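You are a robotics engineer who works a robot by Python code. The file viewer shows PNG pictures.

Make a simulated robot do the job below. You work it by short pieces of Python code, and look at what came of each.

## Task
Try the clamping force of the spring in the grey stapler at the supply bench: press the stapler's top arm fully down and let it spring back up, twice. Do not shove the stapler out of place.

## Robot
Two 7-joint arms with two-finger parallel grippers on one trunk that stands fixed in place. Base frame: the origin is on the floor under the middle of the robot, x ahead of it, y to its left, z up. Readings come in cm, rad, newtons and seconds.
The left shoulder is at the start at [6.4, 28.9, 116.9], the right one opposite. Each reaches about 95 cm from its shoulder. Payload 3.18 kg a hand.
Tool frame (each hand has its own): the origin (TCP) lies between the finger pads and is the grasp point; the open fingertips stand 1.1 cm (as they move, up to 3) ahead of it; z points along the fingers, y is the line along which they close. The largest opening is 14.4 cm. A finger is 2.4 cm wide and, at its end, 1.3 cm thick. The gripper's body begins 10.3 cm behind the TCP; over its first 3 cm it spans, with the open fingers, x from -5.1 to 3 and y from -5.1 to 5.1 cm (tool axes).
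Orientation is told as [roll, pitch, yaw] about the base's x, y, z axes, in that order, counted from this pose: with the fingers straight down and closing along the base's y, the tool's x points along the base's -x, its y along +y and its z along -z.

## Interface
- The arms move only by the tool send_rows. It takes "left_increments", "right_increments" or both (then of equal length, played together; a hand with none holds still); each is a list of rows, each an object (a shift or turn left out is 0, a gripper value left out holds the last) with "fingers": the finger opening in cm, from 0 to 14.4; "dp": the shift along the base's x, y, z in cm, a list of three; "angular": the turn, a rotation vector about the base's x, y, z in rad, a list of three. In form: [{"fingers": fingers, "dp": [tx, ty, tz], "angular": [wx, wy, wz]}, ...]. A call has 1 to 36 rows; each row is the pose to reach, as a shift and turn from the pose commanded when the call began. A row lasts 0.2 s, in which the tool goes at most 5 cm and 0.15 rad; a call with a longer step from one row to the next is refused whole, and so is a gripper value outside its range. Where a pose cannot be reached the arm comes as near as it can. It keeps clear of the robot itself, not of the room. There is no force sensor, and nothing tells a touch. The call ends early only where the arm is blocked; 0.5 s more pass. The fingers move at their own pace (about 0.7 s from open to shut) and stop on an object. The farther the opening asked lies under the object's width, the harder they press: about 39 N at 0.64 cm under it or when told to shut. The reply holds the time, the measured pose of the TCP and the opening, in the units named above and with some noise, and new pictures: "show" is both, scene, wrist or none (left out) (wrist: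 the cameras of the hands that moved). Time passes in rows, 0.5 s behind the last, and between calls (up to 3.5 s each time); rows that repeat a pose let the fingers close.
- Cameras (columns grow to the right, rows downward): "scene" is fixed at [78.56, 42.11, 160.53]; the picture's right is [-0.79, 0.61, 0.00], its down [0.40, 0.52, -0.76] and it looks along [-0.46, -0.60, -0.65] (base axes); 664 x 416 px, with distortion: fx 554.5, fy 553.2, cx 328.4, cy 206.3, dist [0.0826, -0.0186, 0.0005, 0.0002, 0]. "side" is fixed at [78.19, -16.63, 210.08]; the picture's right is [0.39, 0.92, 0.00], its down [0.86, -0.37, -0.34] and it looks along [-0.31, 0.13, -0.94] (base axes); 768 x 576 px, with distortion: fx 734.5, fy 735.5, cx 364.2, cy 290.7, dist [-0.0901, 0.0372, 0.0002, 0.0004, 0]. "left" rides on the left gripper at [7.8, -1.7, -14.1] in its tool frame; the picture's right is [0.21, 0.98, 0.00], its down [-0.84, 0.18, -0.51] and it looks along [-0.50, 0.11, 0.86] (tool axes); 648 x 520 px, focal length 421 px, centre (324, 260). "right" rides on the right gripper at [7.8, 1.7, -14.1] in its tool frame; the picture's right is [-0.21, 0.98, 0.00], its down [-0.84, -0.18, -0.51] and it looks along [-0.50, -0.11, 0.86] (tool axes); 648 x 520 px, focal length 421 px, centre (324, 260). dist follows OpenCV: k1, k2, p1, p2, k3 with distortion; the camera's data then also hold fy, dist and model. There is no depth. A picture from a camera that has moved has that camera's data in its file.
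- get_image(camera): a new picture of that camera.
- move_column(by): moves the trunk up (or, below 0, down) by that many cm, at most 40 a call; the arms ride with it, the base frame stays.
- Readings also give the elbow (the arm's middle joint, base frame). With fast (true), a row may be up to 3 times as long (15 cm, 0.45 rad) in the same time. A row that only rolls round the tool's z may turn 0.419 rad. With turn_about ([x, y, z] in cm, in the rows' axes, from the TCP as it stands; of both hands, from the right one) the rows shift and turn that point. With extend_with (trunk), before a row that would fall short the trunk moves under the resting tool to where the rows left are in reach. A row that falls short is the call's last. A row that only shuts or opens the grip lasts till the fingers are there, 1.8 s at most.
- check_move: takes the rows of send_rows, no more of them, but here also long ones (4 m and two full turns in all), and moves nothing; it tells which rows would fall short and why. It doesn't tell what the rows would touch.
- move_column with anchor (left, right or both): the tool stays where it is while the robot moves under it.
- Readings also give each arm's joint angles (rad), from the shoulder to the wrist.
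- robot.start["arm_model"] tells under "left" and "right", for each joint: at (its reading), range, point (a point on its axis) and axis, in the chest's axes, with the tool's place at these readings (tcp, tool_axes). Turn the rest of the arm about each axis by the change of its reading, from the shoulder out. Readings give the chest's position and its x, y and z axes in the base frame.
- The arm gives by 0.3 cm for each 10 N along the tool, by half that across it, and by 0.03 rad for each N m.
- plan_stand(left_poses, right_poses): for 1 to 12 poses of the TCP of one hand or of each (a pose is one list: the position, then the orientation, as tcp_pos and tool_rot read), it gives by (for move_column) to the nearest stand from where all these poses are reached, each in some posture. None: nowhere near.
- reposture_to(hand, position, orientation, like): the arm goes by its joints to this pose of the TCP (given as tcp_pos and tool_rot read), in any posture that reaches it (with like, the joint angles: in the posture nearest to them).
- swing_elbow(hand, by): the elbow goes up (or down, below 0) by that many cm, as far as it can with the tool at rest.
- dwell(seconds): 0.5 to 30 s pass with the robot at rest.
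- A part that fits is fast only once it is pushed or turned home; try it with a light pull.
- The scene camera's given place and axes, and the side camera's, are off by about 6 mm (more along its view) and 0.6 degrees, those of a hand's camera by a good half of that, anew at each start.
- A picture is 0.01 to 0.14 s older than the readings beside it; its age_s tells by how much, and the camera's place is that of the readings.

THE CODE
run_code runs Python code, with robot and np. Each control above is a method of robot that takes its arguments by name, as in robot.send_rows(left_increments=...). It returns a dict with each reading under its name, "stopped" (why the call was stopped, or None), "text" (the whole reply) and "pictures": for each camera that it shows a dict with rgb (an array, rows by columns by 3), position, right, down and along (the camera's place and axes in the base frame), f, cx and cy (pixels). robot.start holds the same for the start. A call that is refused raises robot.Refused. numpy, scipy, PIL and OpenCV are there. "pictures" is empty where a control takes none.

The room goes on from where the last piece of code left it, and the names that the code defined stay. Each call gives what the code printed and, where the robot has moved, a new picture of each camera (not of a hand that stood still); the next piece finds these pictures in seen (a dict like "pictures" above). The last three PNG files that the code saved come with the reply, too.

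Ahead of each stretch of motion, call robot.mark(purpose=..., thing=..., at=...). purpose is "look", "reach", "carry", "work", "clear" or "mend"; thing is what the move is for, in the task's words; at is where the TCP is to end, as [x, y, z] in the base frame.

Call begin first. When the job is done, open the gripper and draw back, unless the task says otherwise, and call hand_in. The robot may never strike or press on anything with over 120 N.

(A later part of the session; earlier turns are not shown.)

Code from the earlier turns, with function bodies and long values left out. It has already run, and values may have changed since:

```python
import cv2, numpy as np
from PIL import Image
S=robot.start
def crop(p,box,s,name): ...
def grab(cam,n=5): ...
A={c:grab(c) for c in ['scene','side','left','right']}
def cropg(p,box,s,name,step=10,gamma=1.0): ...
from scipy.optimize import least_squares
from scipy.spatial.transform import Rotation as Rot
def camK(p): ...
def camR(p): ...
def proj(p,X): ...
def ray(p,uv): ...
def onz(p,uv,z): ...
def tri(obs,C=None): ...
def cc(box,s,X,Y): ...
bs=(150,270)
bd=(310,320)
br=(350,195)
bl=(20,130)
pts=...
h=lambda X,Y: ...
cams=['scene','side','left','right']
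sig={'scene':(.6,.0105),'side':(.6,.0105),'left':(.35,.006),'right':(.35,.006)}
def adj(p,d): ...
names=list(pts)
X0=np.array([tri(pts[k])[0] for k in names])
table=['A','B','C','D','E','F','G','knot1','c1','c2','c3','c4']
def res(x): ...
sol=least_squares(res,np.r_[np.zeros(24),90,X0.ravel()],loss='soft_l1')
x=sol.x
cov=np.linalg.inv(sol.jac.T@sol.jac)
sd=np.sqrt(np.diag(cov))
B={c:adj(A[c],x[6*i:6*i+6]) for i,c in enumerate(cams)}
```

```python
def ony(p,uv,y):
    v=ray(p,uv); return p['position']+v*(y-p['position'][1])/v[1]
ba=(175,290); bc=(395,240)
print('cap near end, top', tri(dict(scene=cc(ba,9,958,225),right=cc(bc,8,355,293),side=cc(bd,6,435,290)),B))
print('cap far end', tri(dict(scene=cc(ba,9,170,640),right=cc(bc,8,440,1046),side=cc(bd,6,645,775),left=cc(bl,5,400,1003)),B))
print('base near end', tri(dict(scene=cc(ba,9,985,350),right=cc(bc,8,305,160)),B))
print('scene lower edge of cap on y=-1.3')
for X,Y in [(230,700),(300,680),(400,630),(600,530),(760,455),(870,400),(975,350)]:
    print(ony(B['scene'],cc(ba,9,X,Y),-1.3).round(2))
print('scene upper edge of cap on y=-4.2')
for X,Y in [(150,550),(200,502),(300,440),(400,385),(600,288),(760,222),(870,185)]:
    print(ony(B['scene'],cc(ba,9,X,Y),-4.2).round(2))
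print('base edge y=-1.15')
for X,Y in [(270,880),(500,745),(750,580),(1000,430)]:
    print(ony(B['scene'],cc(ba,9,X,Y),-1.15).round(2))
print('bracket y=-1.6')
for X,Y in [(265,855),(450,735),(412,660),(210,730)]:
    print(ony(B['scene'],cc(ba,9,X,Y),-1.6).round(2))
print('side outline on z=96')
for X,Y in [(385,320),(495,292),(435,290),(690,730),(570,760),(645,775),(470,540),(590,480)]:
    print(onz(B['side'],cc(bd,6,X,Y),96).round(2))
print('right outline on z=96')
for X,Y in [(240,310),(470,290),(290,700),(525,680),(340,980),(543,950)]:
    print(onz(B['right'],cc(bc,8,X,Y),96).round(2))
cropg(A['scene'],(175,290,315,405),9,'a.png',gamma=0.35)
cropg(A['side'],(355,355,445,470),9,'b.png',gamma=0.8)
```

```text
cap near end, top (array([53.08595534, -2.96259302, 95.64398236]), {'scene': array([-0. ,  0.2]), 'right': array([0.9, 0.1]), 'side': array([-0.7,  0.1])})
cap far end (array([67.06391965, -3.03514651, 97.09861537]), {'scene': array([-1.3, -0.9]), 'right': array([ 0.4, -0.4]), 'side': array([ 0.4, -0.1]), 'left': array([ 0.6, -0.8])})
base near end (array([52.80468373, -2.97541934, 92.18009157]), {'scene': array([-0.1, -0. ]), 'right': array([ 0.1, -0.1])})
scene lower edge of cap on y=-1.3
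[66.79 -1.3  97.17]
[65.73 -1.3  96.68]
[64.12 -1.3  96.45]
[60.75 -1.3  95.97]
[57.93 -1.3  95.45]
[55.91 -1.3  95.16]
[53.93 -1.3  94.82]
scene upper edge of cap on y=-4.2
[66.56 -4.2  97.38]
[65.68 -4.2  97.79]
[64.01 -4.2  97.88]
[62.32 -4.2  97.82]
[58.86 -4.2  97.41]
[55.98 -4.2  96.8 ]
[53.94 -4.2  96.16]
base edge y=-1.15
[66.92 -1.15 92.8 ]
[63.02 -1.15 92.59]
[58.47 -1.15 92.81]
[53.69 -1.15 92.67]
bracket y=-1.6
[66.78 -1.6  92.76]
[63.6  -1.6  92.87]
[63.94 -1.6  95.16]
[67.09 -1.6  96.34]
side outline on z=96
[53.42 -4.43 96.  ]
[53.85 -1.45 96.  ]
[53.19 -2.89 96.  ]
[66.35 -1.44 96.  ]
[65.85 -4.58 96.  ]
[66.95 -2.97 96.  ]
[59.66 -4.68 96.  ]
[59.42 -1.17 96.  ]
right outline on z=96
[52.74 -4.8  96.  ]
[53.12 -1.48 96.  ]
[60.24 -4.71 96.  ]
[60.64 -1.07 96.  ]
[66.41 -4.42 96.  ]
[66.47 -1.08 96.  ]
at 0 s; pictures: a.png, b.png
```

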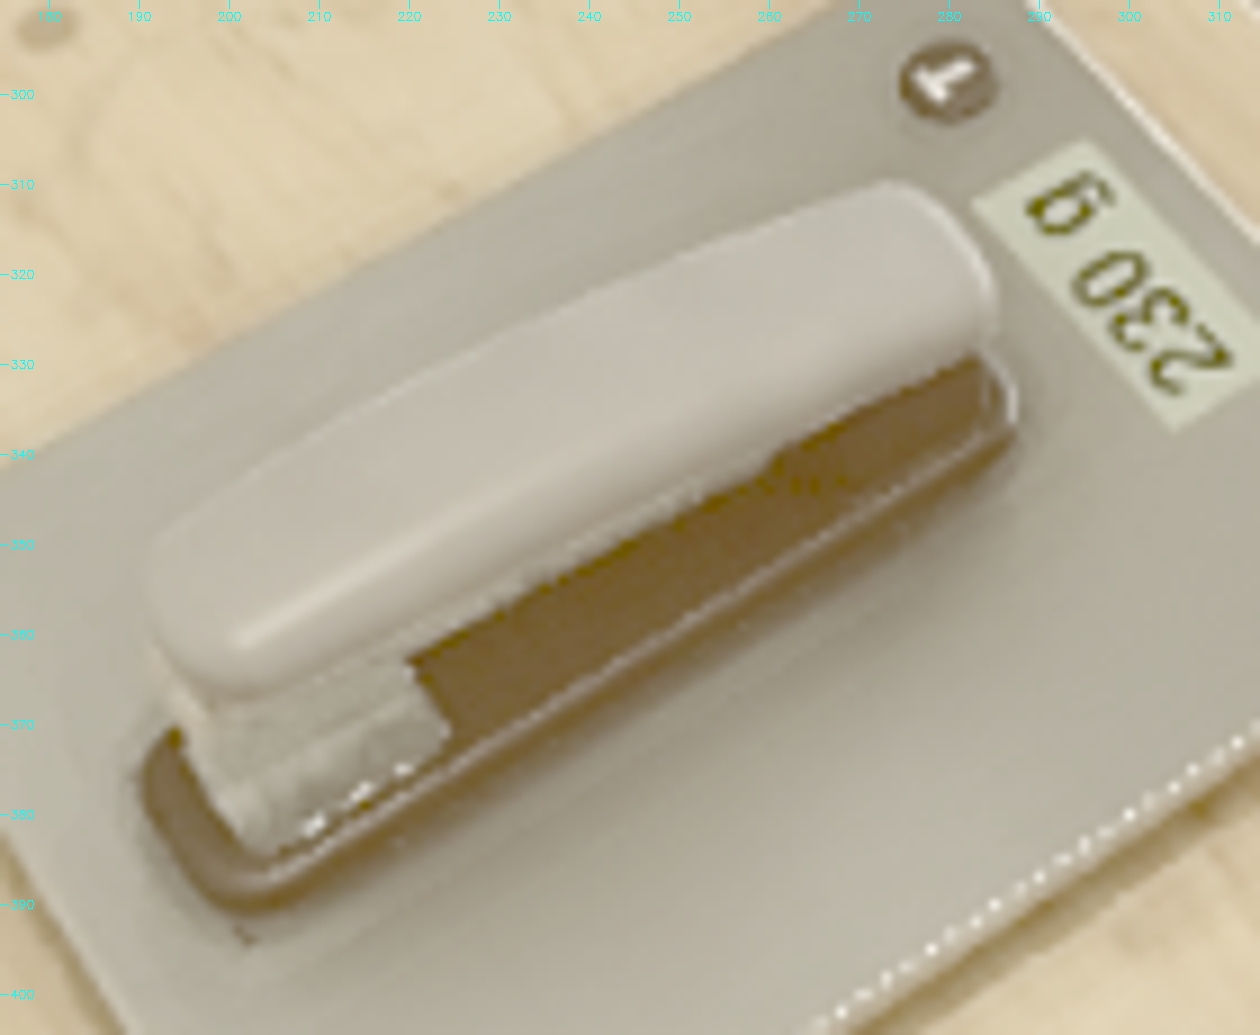

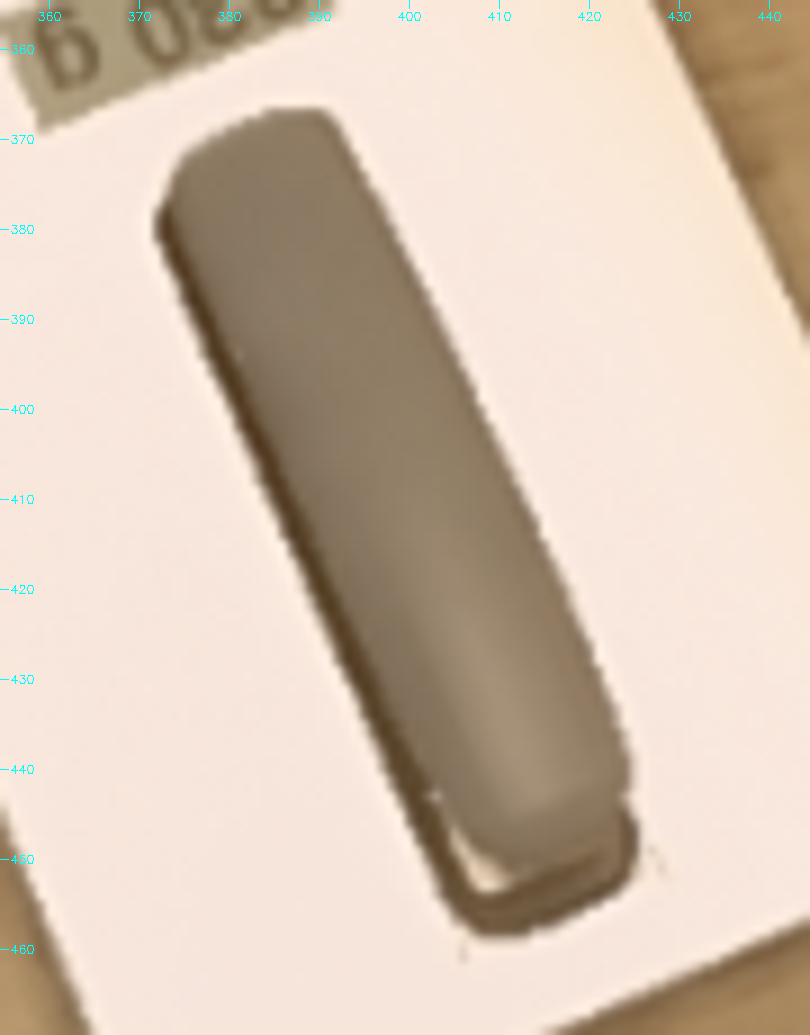

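```python
print('lamp head',tri(dict(scene=(-15,62),side=(108,600)),B))
for z in [110,120,130]:
    print(z,onz(B['side'],(108,547),z).round(1),onz(B['side'],(160,575),z).round(1),onz(B['scene'],(33,58),z).round(1))
print('lamp base',onz(B['right'],(225,480),91).round(1))
p0=np.array(S['right_tcp_pos']); goal=np.array([64.2,-3.0,104.0])
def smooth(t): return t*t*(3-2*t)
def approach(p0,goal,n=14):
    c1=p0+np.array([14,4,-3]); c2=goal+np.array([-2,-0.5,9]); rows=[]
    for i in range(1,n+1):
        s=0.25*i/n+0.75*smooth(i/n)
        p=(1-s)**3*p0+3*(1-s)**2*s*c1+3*(1-s)*s*s*c2+s**3*goal
        rows.append(dict(dp=(p-p0).round(3).tolist(),fingers=float(max(0,14.4*(1-i/7)))))
    return rows
rows=approach(p0,goal)
print(np.linalg.norm(np.diff([[0,0,0]]+[r['dp'] for r in rows],axis=0),axis=1).round(1))
print(robot.check_move(right_increments=rows)['text'])
```

```text
lamp head (array([ 71.98977888, -43.94508605, 125.24201891]), {'scene': array([ 0.4, -0.1]), 'side': array([0.1, 0.4])})
110 [ 64.6 -47.  110. ] [ 70.4 -41.7 110. ] [ 61.3 -77.6 110. ]
120 [ 65.9 -43.9 120. ] [ 71.2 -39.2 120. ] [ 64.7 -53.9 120. ]
130 [ 67.3 -40.9 130. ] [ 72.  -36.6 130. ] [ 68.2 -30.2 130. ]
lamp base [ 92.5 -44.1  91. ]
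[1.3 2.2 3.  3.6 4.1 4.3 4.3 4.1 3.7 3.1 2.5 2.  1.4 0.8]
every row is in reach
at 0 s; pictures: scene, side
```

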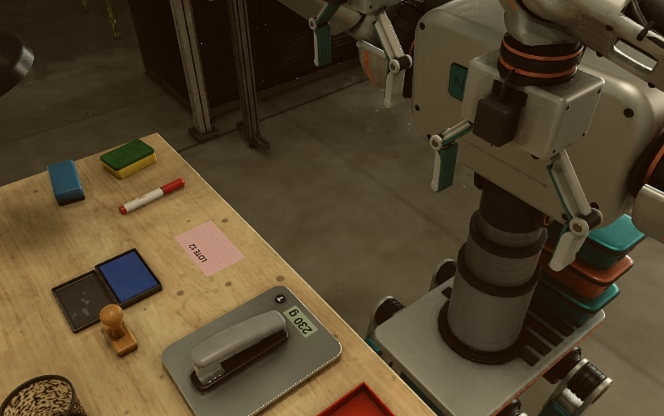

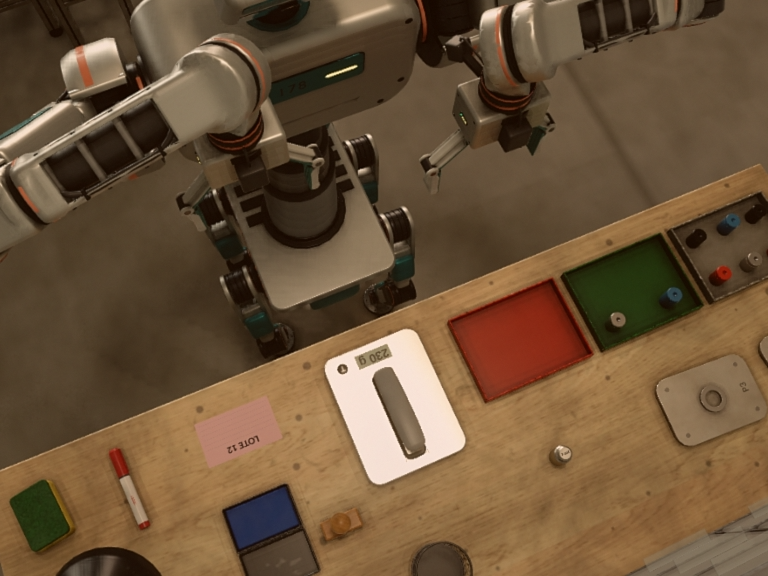

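```python
goal=np.array([64.3,-3.0,103.0])
rows=approach(p0,goal)
robot.mark(purpose="reach",thing="the grey stapler's top arm",at=goal.tolist())
r=robot.send_rows(right_increments=rows)
print(r['text'])
cmd=goal.copy()
H={c:grab(c,4) for c in ['scene','side','left','right']}
cropg(H['scene'],(120,240,340,410),6,'a.png',gamma=0.6)
cropg(H['right'],(200,100,460,400),4,'b.png',gamma=0.7,step=20)
cropg(H['left'],(0,220,200,440),5,'c.png',gamma=0.7)
```

```text
t: 3.4
left_tcp_pos: [37.69, 18.1, 121.45]
left_tool_rot: [-0.003, -0.001, 0.002]
left_gripper_width: 14.4
left_joint angles: [2.285, 0.674, -1.438, 1.951, -1.74, 2.335, -2.594]
left_elbow: [30.26, 49.25, 135.35]
right_tcp_pos: [64.35, -3.17, 103.04]
right_tool_rot: [0.0, 0.001, -0.001]
right_gripper_width: 0.0
right_joint angles: [1.93, 0.059, -1.775, 1.005, -1.845, 1.92, -2.845]
right_elbow: [41.57, -27.99, 126.79]
right joints allow a turn about the tool's z of: [6.109, -0.175]
trunk travel left (down, up): [-25.0, 11.9]
chest position: [4.36, 0.02, 117.01]
chest axes: [[0.9978, 0.0, -0.0661], [0.0, 1.0, -0.0001], [0.0661, 0.0001, 0.9978]]
at 3 s; pictures: scene, right, side, a.png, b.png, c.png
```

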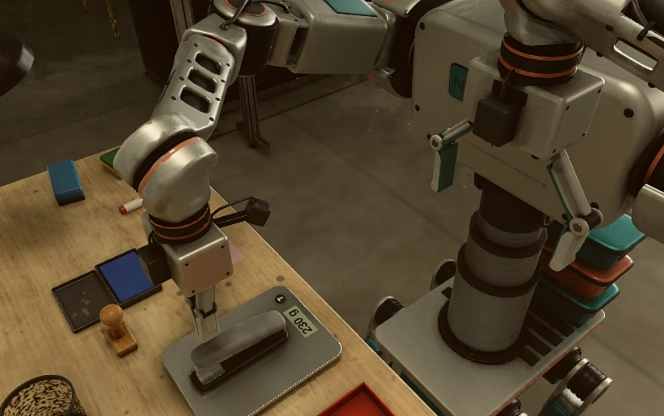

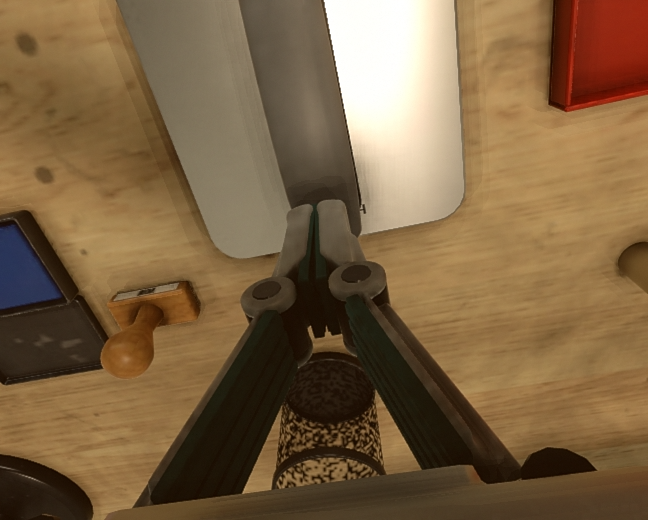

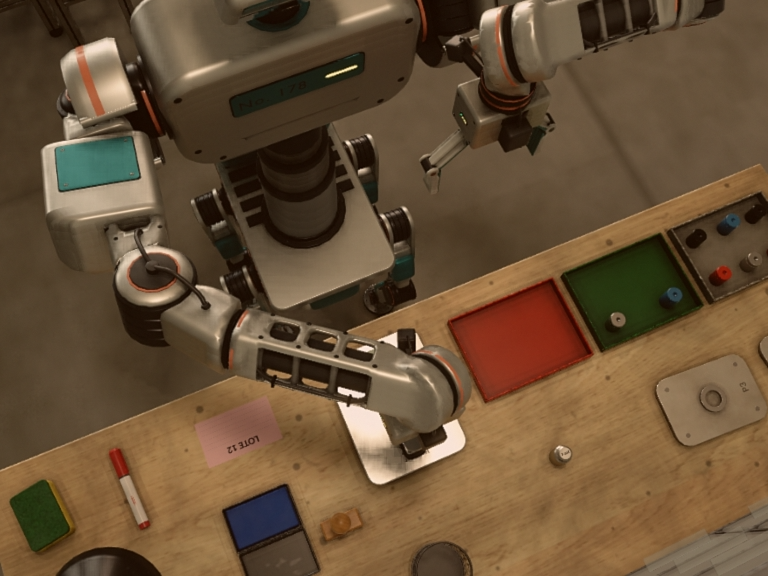

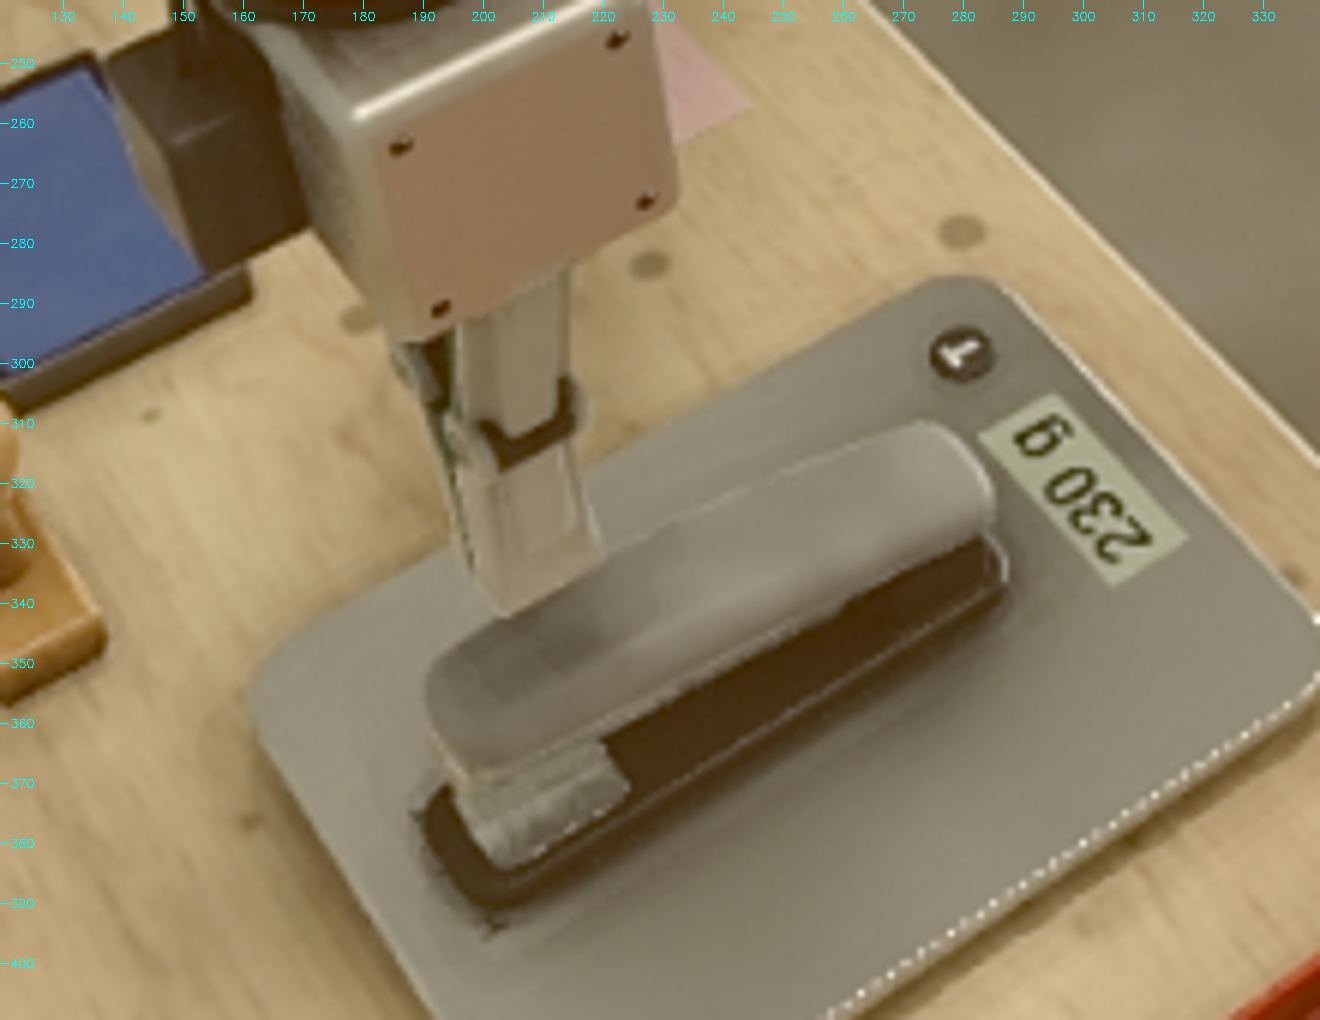

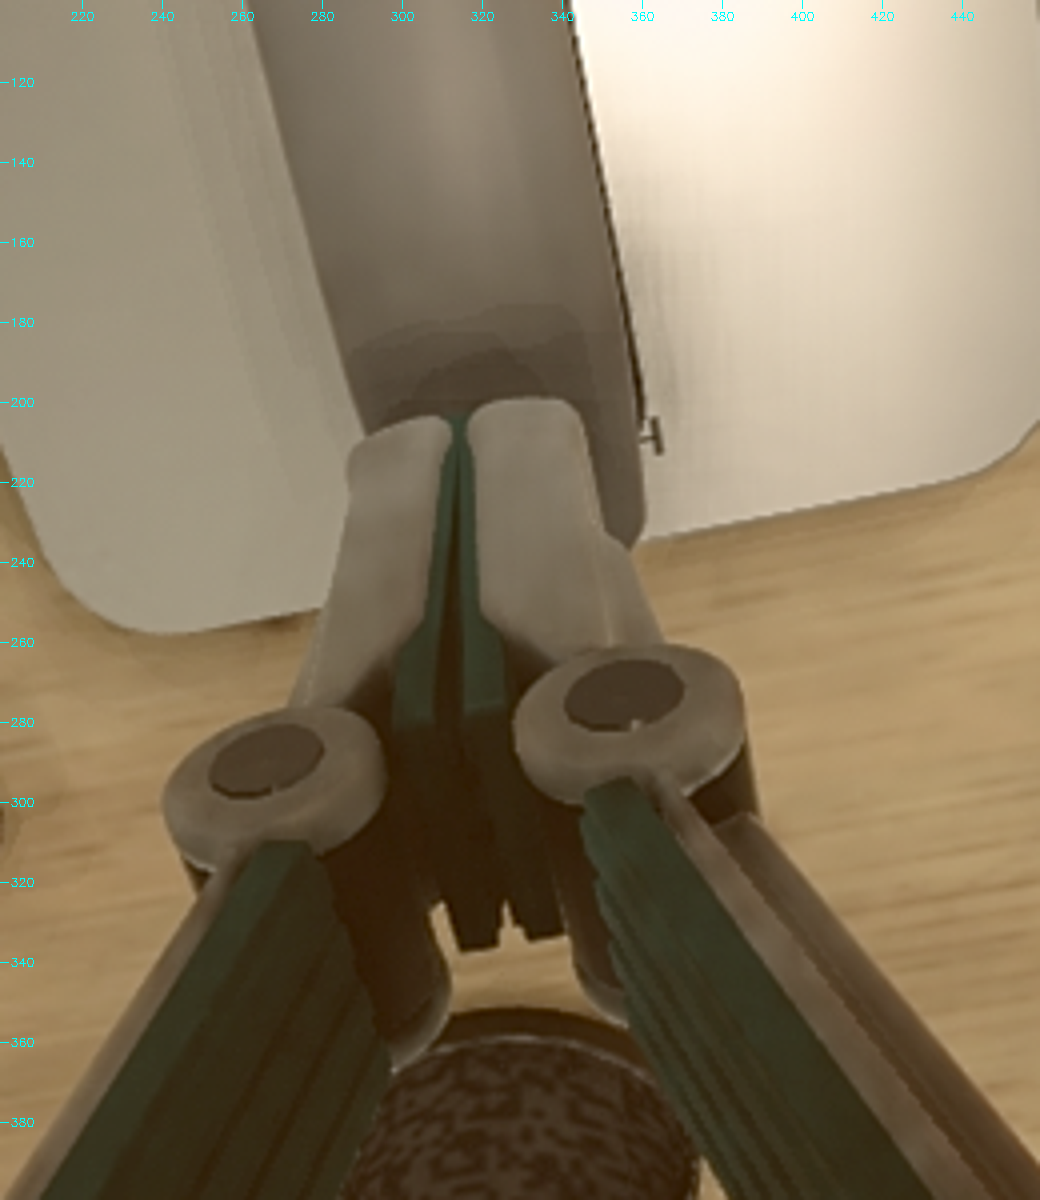

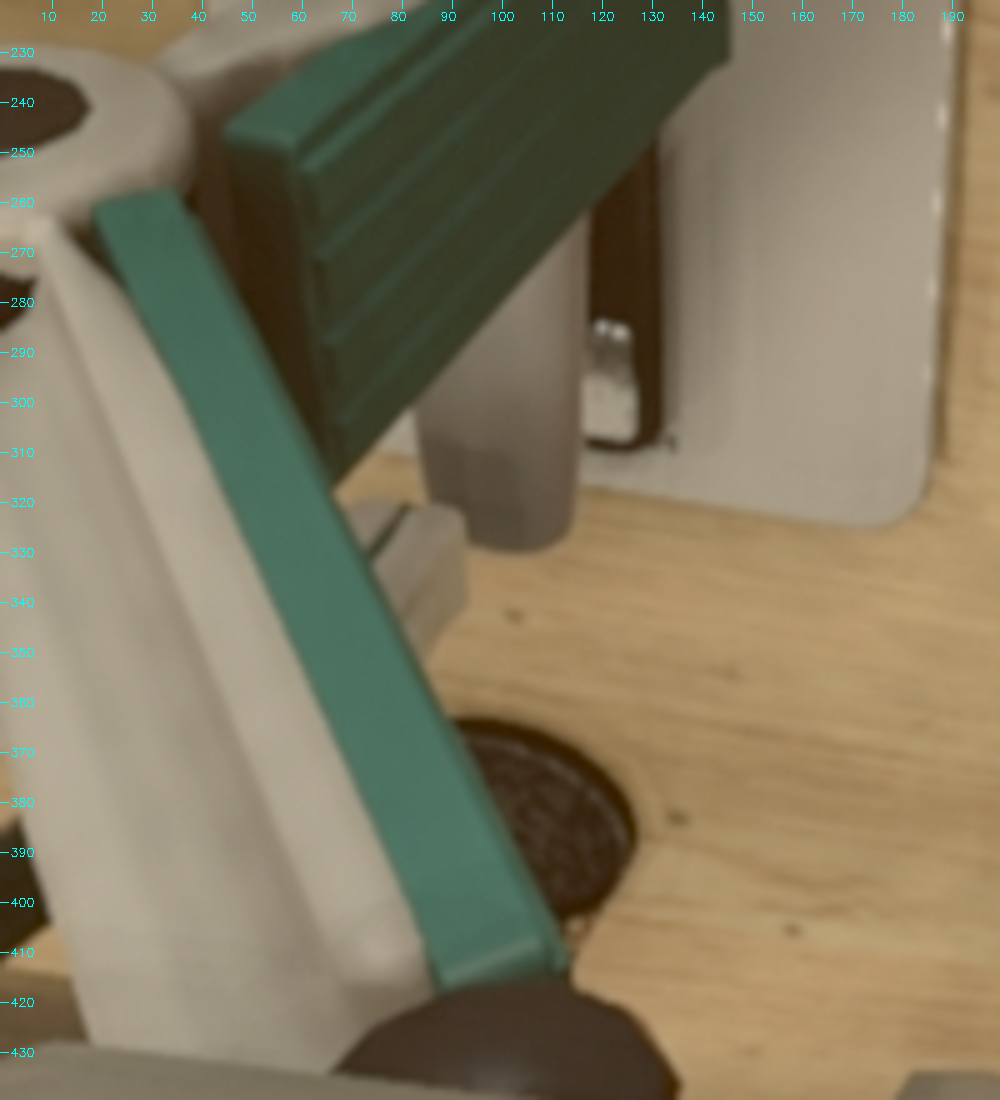

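```python
def fix(c,p):
    i=cams.index(c); d=x[6*i:6*i+6]; return adj(p,d)   # the hands keep their orientation
HB={c:fix(c,H[c]) for c in cams}
b1=(120,240);b2=(200,100);b3=(0,220)
print('tip corner near-left',tri(dict(scene=cc(b1,6,606,555),right=cc(b2,4,578,402),left=cc(b3,5,463,512)),HB))
print('tip corner far-left',tri(dict(scene=cc(b1,6,508,618),left=cc(b3,5,467,602)),HB))
print('tip seam',tri(dict(right=cc(b2,4,458,416),left=cc(b3,5,411,504)),HB))
print('seam by hand cam at x=63.15', [onz(HB['right'],cc(b2,4,458,416),z).round(2) for z in (100,100.3)])
for uv in [(252,0),(310,230),(364,430),(572,0),(608,200),(636,400),(644,500)]:
    print(uv,onz(HB['right'],cc(b2,4,*uv),96.8).round(2))
for k,uv in dict(B=(26.5,43.5),C=(43.5,174.5),footL=cc(b2,4,657,436)).items():
    o={c:v for c,v in pts[k].items()}; o['r2']=uv
    CC=dict(B); CC['r2']=HB['right']; print(k,tri(o,CC))
```

```text
tip corner near-left (array([ 62.93403354,  -2.03385208, 100.64321677]), {'scene': array([-0.4,  0.1]), 'right': array([-1.2, -3.2]), 'left': array([0.2, 0.9])})
tip corner far-left (array([ 65.33063254,  -2.021478  , 100.62272281]), {'scene': array([-0.5, -0.7]), 'left': array([ 1.1, -0.4])})
tip seam (array([ 63.10203003,  -3.29627316, 100.32619048]), {'right': array([0.1, 0.1]), 'left': array([-0., -0.])})
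seam by hand cam at x=63.15 [array([ 63.23,  -3.34, 100.  ]), array([ 63.11,  -3.3 , 100.3 ])]
(252, 0) [59.07 -4.83 96.8 ]
(310, 230) [61.77 -4.9  96.8 ]
(364, 430) [64.45 -4.91 96.8 ]
(572, 0) [59.85 -1.28 96.8 ]
(608, 200) [62.18 -1.29 96.8 ]
(636, 400) [64.79 -1.4  96.8 ]
(644, 500) [66.21 -1.54 96.8 ]
B (array([ 54.15456914, -18.11321384,  89.92045644]), {'scene': array([-0.4, -0.4]), 'side': array([-0.1,  0.2]), 'right': array([-0.2,  0.3]), 'r2': array([ 1.9, -2.1])})
C (array([ 61.37041392, -21.3339281 ,  89.88692653]), {'scene': array([ 0.1, -0.4]), 'side': array([0. , 0.2]), 'right': array([-0.4,  0.7]), 'r2': array([ 2. , -1.9])})
footL (array([67.51466262, -1.11614848, 91.89194593]), {'scene': array([-0.2,  0.3]), 'side': array([-0.4, -0.2]), 'left': array([-0.1,  0.2]), 'r2': array([ 0.5, -0.3])})
at 3 s; pictures: none, as the robot has not moved
```

```python
hover=cmd.copy()
def path_rows(points,frm,**k):
    return [dict(dp=(np.array(p)-frm).round(3).tolist(),**k) for p in points]
def pt(depth):
    # depth under first touch (negative: above)
    return np.array([64.4+0.17*np.clip(depth,0,2.2),-2.85,100.7-depth])
ds=[-1.7,-0.9,-0.3,0.2,0.7,1.2,1.65,2.05,2.3]
robot.mark(purpose="work",thing="the grey stapler's top arm, first press",at=pt(ds[-1]).tolist())
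r=robot.send_rows(right_increments=path_rows([pt(d) for d in ds],cmd))
cmd=pt(ds[-1]); print(cmd); print(r['text'])
D1={c:grab(c,4) for c in ['scene','left','right']}
cropg(D1['scene'],(175,290,330,405),8,'a.png',gamma=0.6)
cropg(D1['left'],(0,220,200,440),5,'c.png',gamma=0.7)
```

```text
[64.774 -2.85  98.4  ]
t: 5.5
left_tcp_pos: [37.65, 18.11, 121.45]
left_tool_rot: [-0.003, -0.001, 0.002]
left_gripper_width: 14.4
left_joint angles: [2.293, 0.672, -1.436, 1.946, -1.74, 2.34, -2.597]
left_elbow: [30.35, 48.91, 135.47]
right_tcp_pos: [64.77, -3.0, 98.91]
right_tool_rot: [0.002, -0.002, -0.002]
right_gripper_width: 0.0
right_joint angles: [1.862, 0.063, -1.761, 1.016, -1.885, 1.864, -2.806]
right_elbow: [42.18, -28.1, 123.94]
right joints allow a turn about the tool's z of: [6.109, -0.175]
trunk travel left (down, up): [-25.0, 11.9]
chest position: [4.37, -0.13, 116.83]
chest axes: [[0.9976, 0.0, -0.0696], [0.0, 1.0, -0.0002], [0.0696, 0.0002, 0.9976]]
at 6 s; pictures: scene, right, side, a.png, c.png
```

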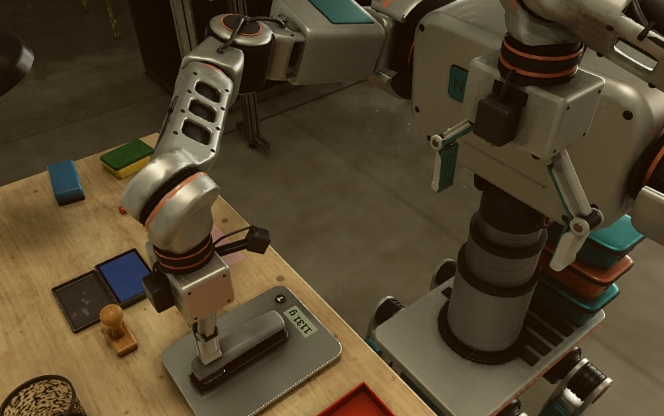

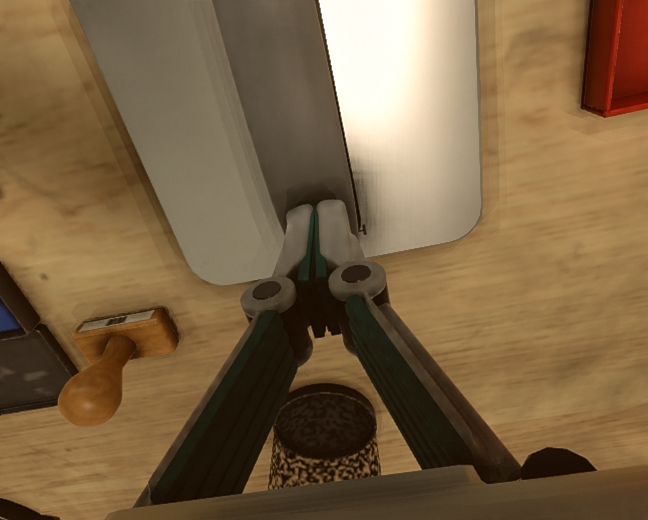

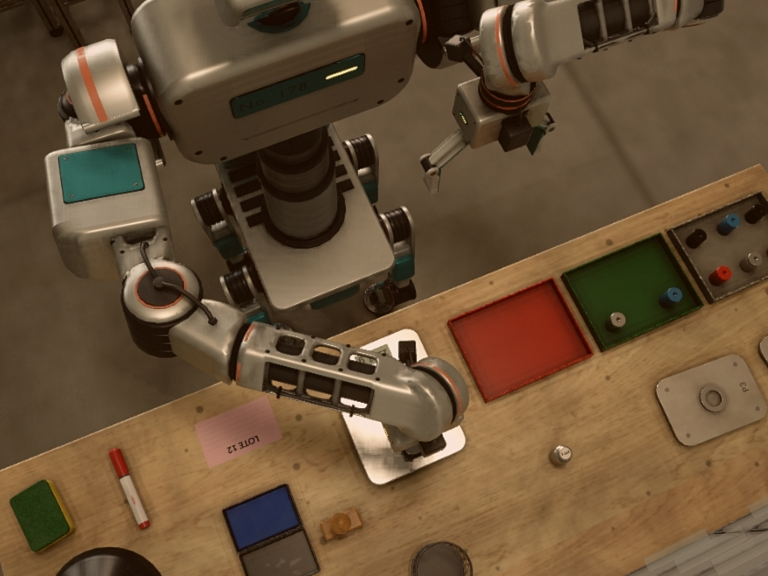

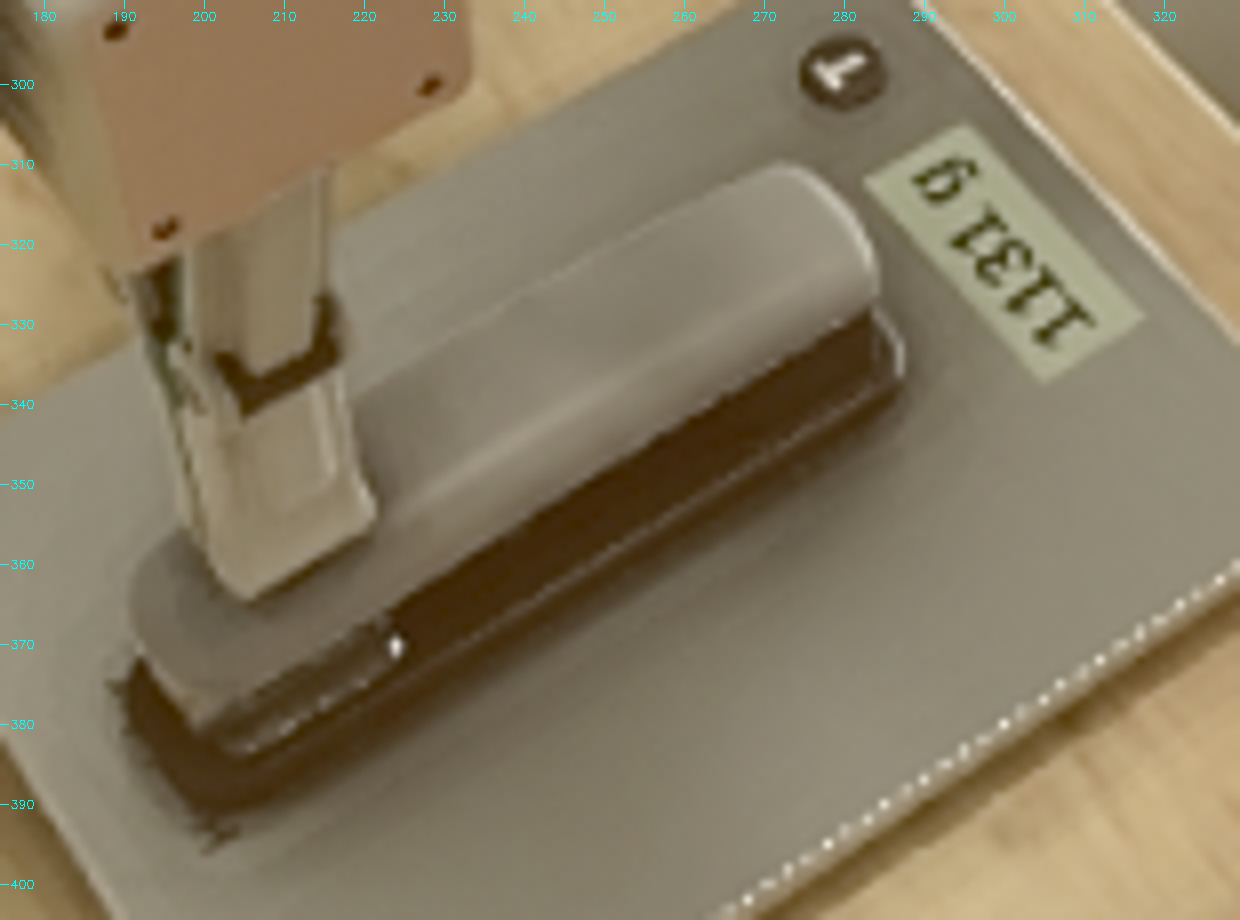

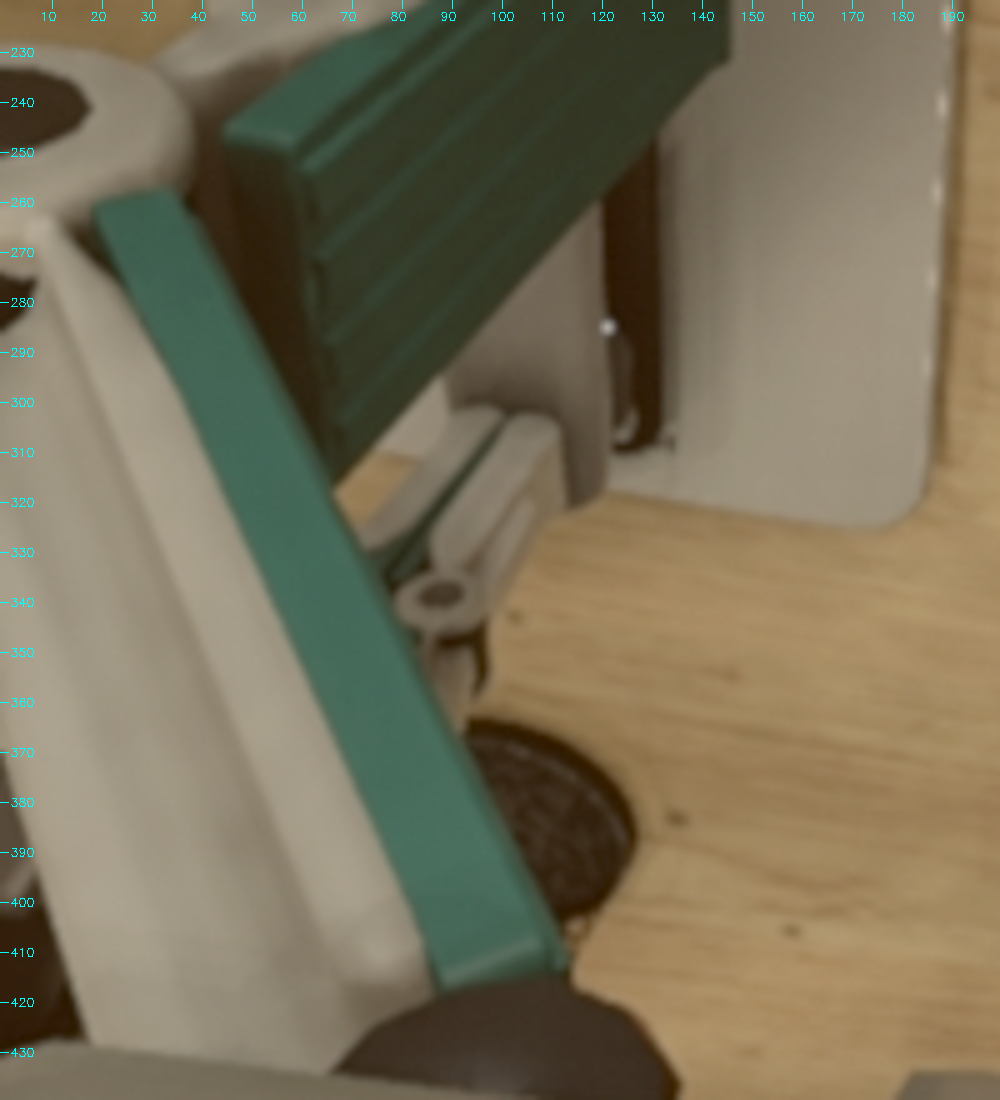

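```python
print(robot.get_image(camera='scene')['text'])
ds=[2.6,2.9,3.1]
robot.mark(purpose="work",thing="the grey stapler's top arm, first press",at=pt(ds[-1]).tolist())
r=robot.send_rows(right_increments=path_rows([pt(d) for d in ds],cmd))
cmd=pt(ds[-1]); print(cmd); print(r['text'])
D2={c:grab(c,4) for c in ['scene','left','right']}
print(robot.get_image(camera='scene')['text'])
cropg(D2['scene'],(175,290,330,405),8,'a.png',gamma=0.6)
cropg(D2['left'],(0,220,200,440),5,'c.png',gamma=0.7)
```

```text
taken
[64.774 -2.85  97.6  ]
t: 6.4
left_tcp_pos: [37.63, 18.18, 121.4]
left_tool_rot: [-0.003, -0.001, 0.002]
left_gripper_width: 14.4
left_joint angles: [2.292, 0.674, -1.436, 1.948, -1.74, 2.339, -2.597]
left_elbow: [30.35, 48.91, 135.47]
right_tcp_pos: [64.76, -3.01, 98.88]
right_tool_rot: [0.006, -0.002, -0.001]
right_gripper_width: 0.0
right_joint angles: [1.861, 0.061, -1.761, 1.009, -1.881, 1.864, -2.81]
right_elbow: [42.54, -28.07, 123.92]
right joints allow a turn about the tool's z of: [6.109, -0.175]
trunk travel left (down, up): [-25.0, 11.9]
chest position: [4.3, 0.0, 116.8]
chest axes: [[0.9977, 0.0, -0.0684], [0.0, 1.0, -0.0001], [0.0684, 0.0001, 0.9977]]
taken
at 6 s; pictures: scene, side, a.png, c.png
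```

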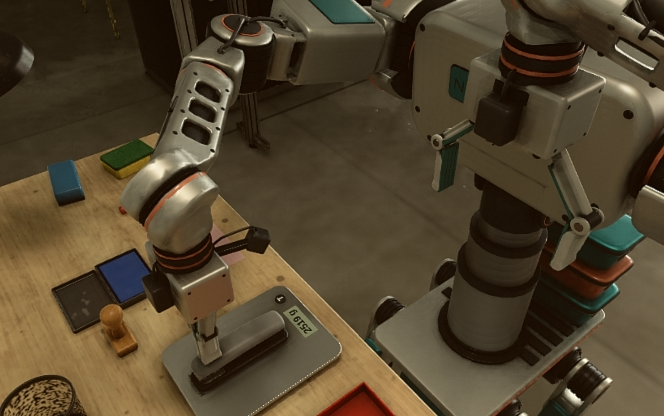

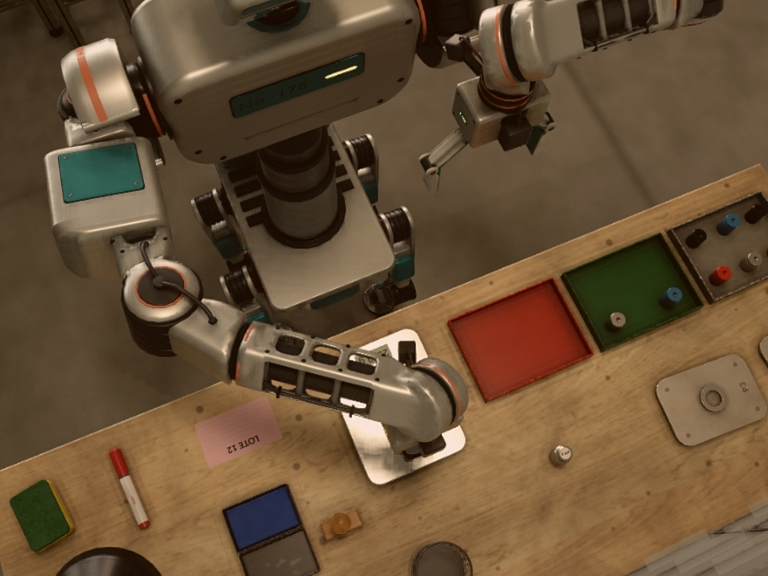

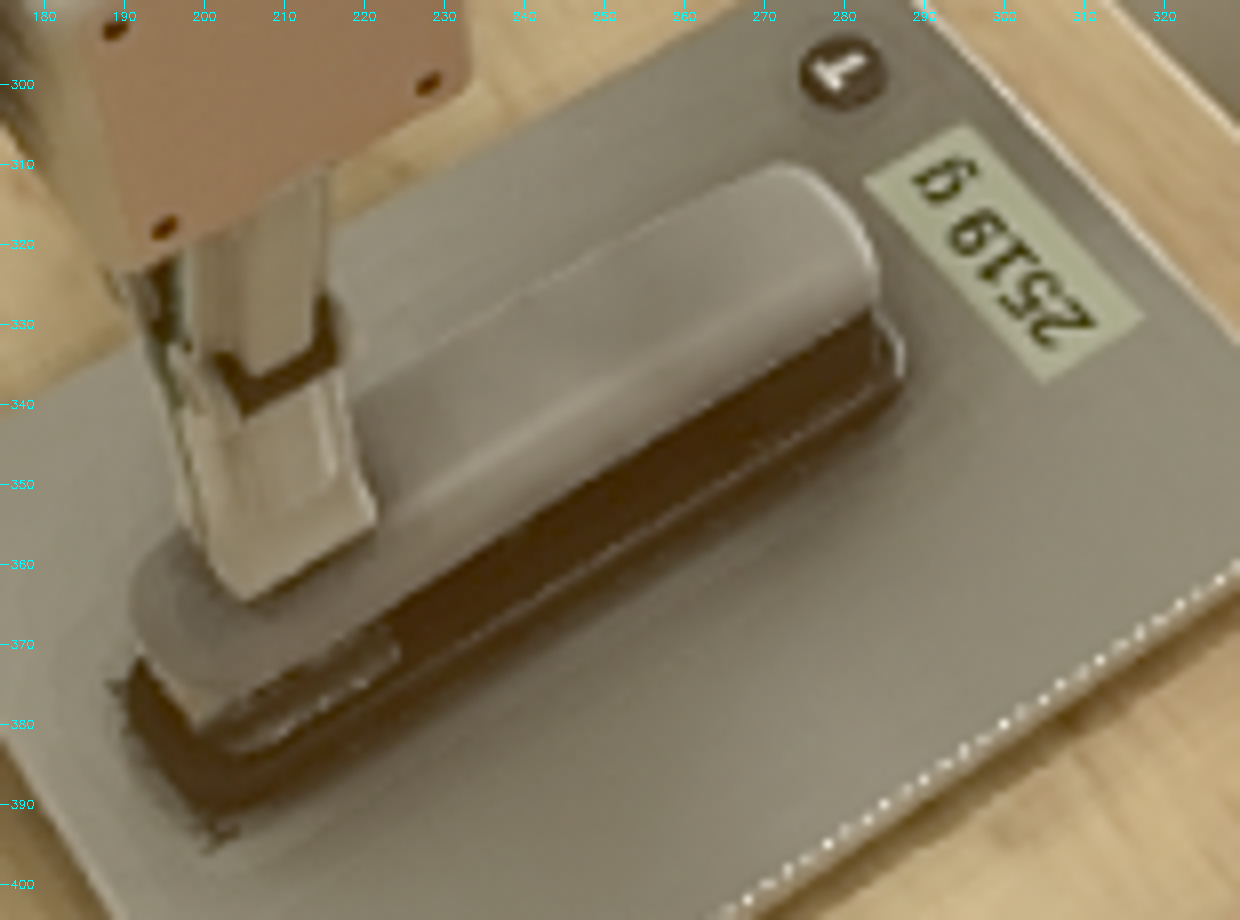

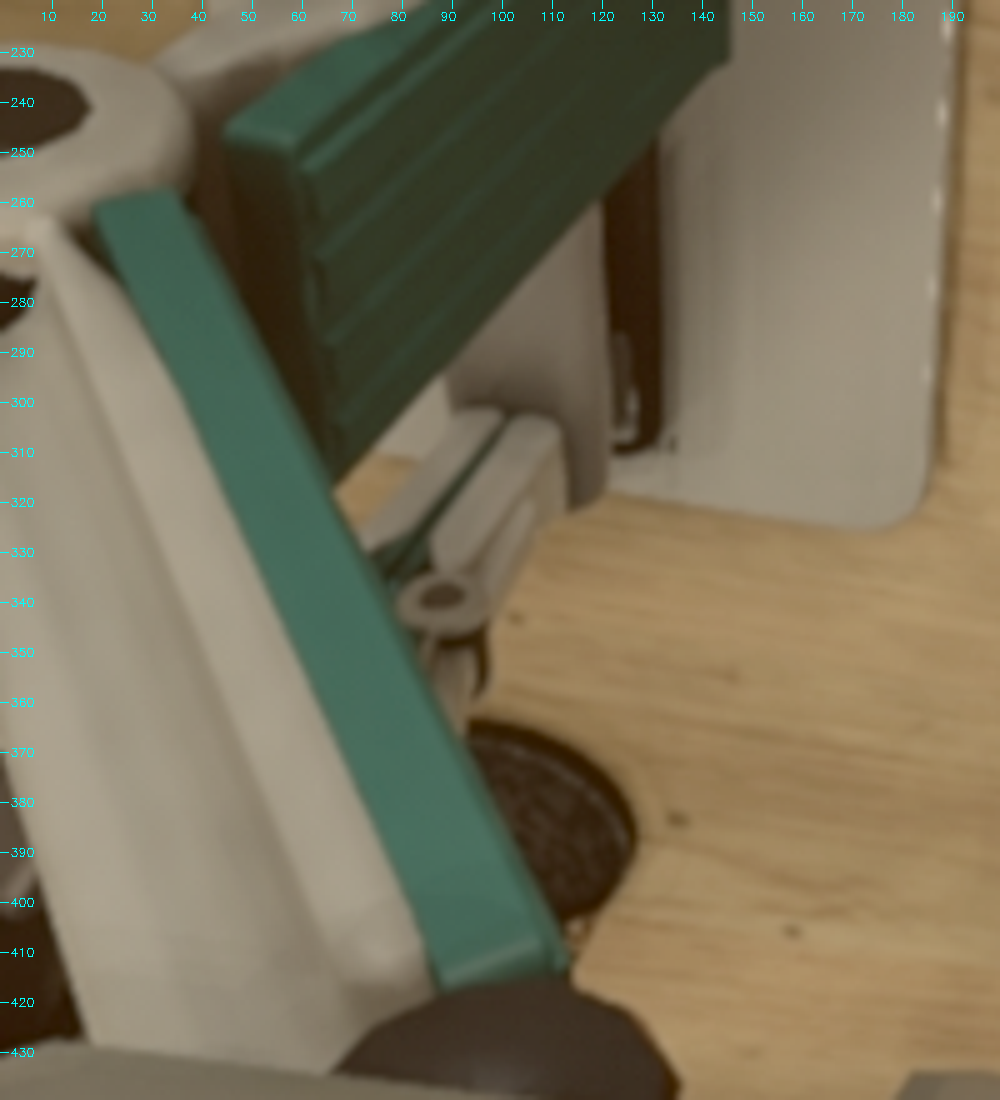

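```python
E=grab('scene',12)
cropg(E,(180,345,240,400),18,'a.png',gamma=0.5,step=5)
cropg(H['scene'],(180,345,240,400),18,'b.png',gamma=0.5,step=5)
print('cap lower edge now')
for X,Y in [(200,690),(300,655),(400,603),(600,470),(760,372),(865,312)]:
    print(ony(B['scene'],cc(ba,8,X,Y),-1.3).round(2))
print('magazine corner')
for y in (-1.7,-1.9,-2.1):
    print(y,ony(B['scene'],cc(ba,8,198,727),y).round(2))
print('anvil corner',onz(B['scene'],cc(ba,8,238,757),92.9).round(2))
```

```text
cap lower edge now
[67.13 -1.3  95.56]
[65.39 -1.3  94.9 ]
[63.53 -1.3  94.65]
[59.53 -1.3  94.93]
[56.21 -1.3  94.94]
[53.97 -1.3  94.83]
magazine corner
-1.7 [67.21 -1.7  94.06]
-1.9 [67.16 -1.9  93.76]
-2.1 [67.11 -2.1  93.46]
anvil corner [66.75 -1.53 92.9 ]
at 6 s; pictures: a.png, b.png
```

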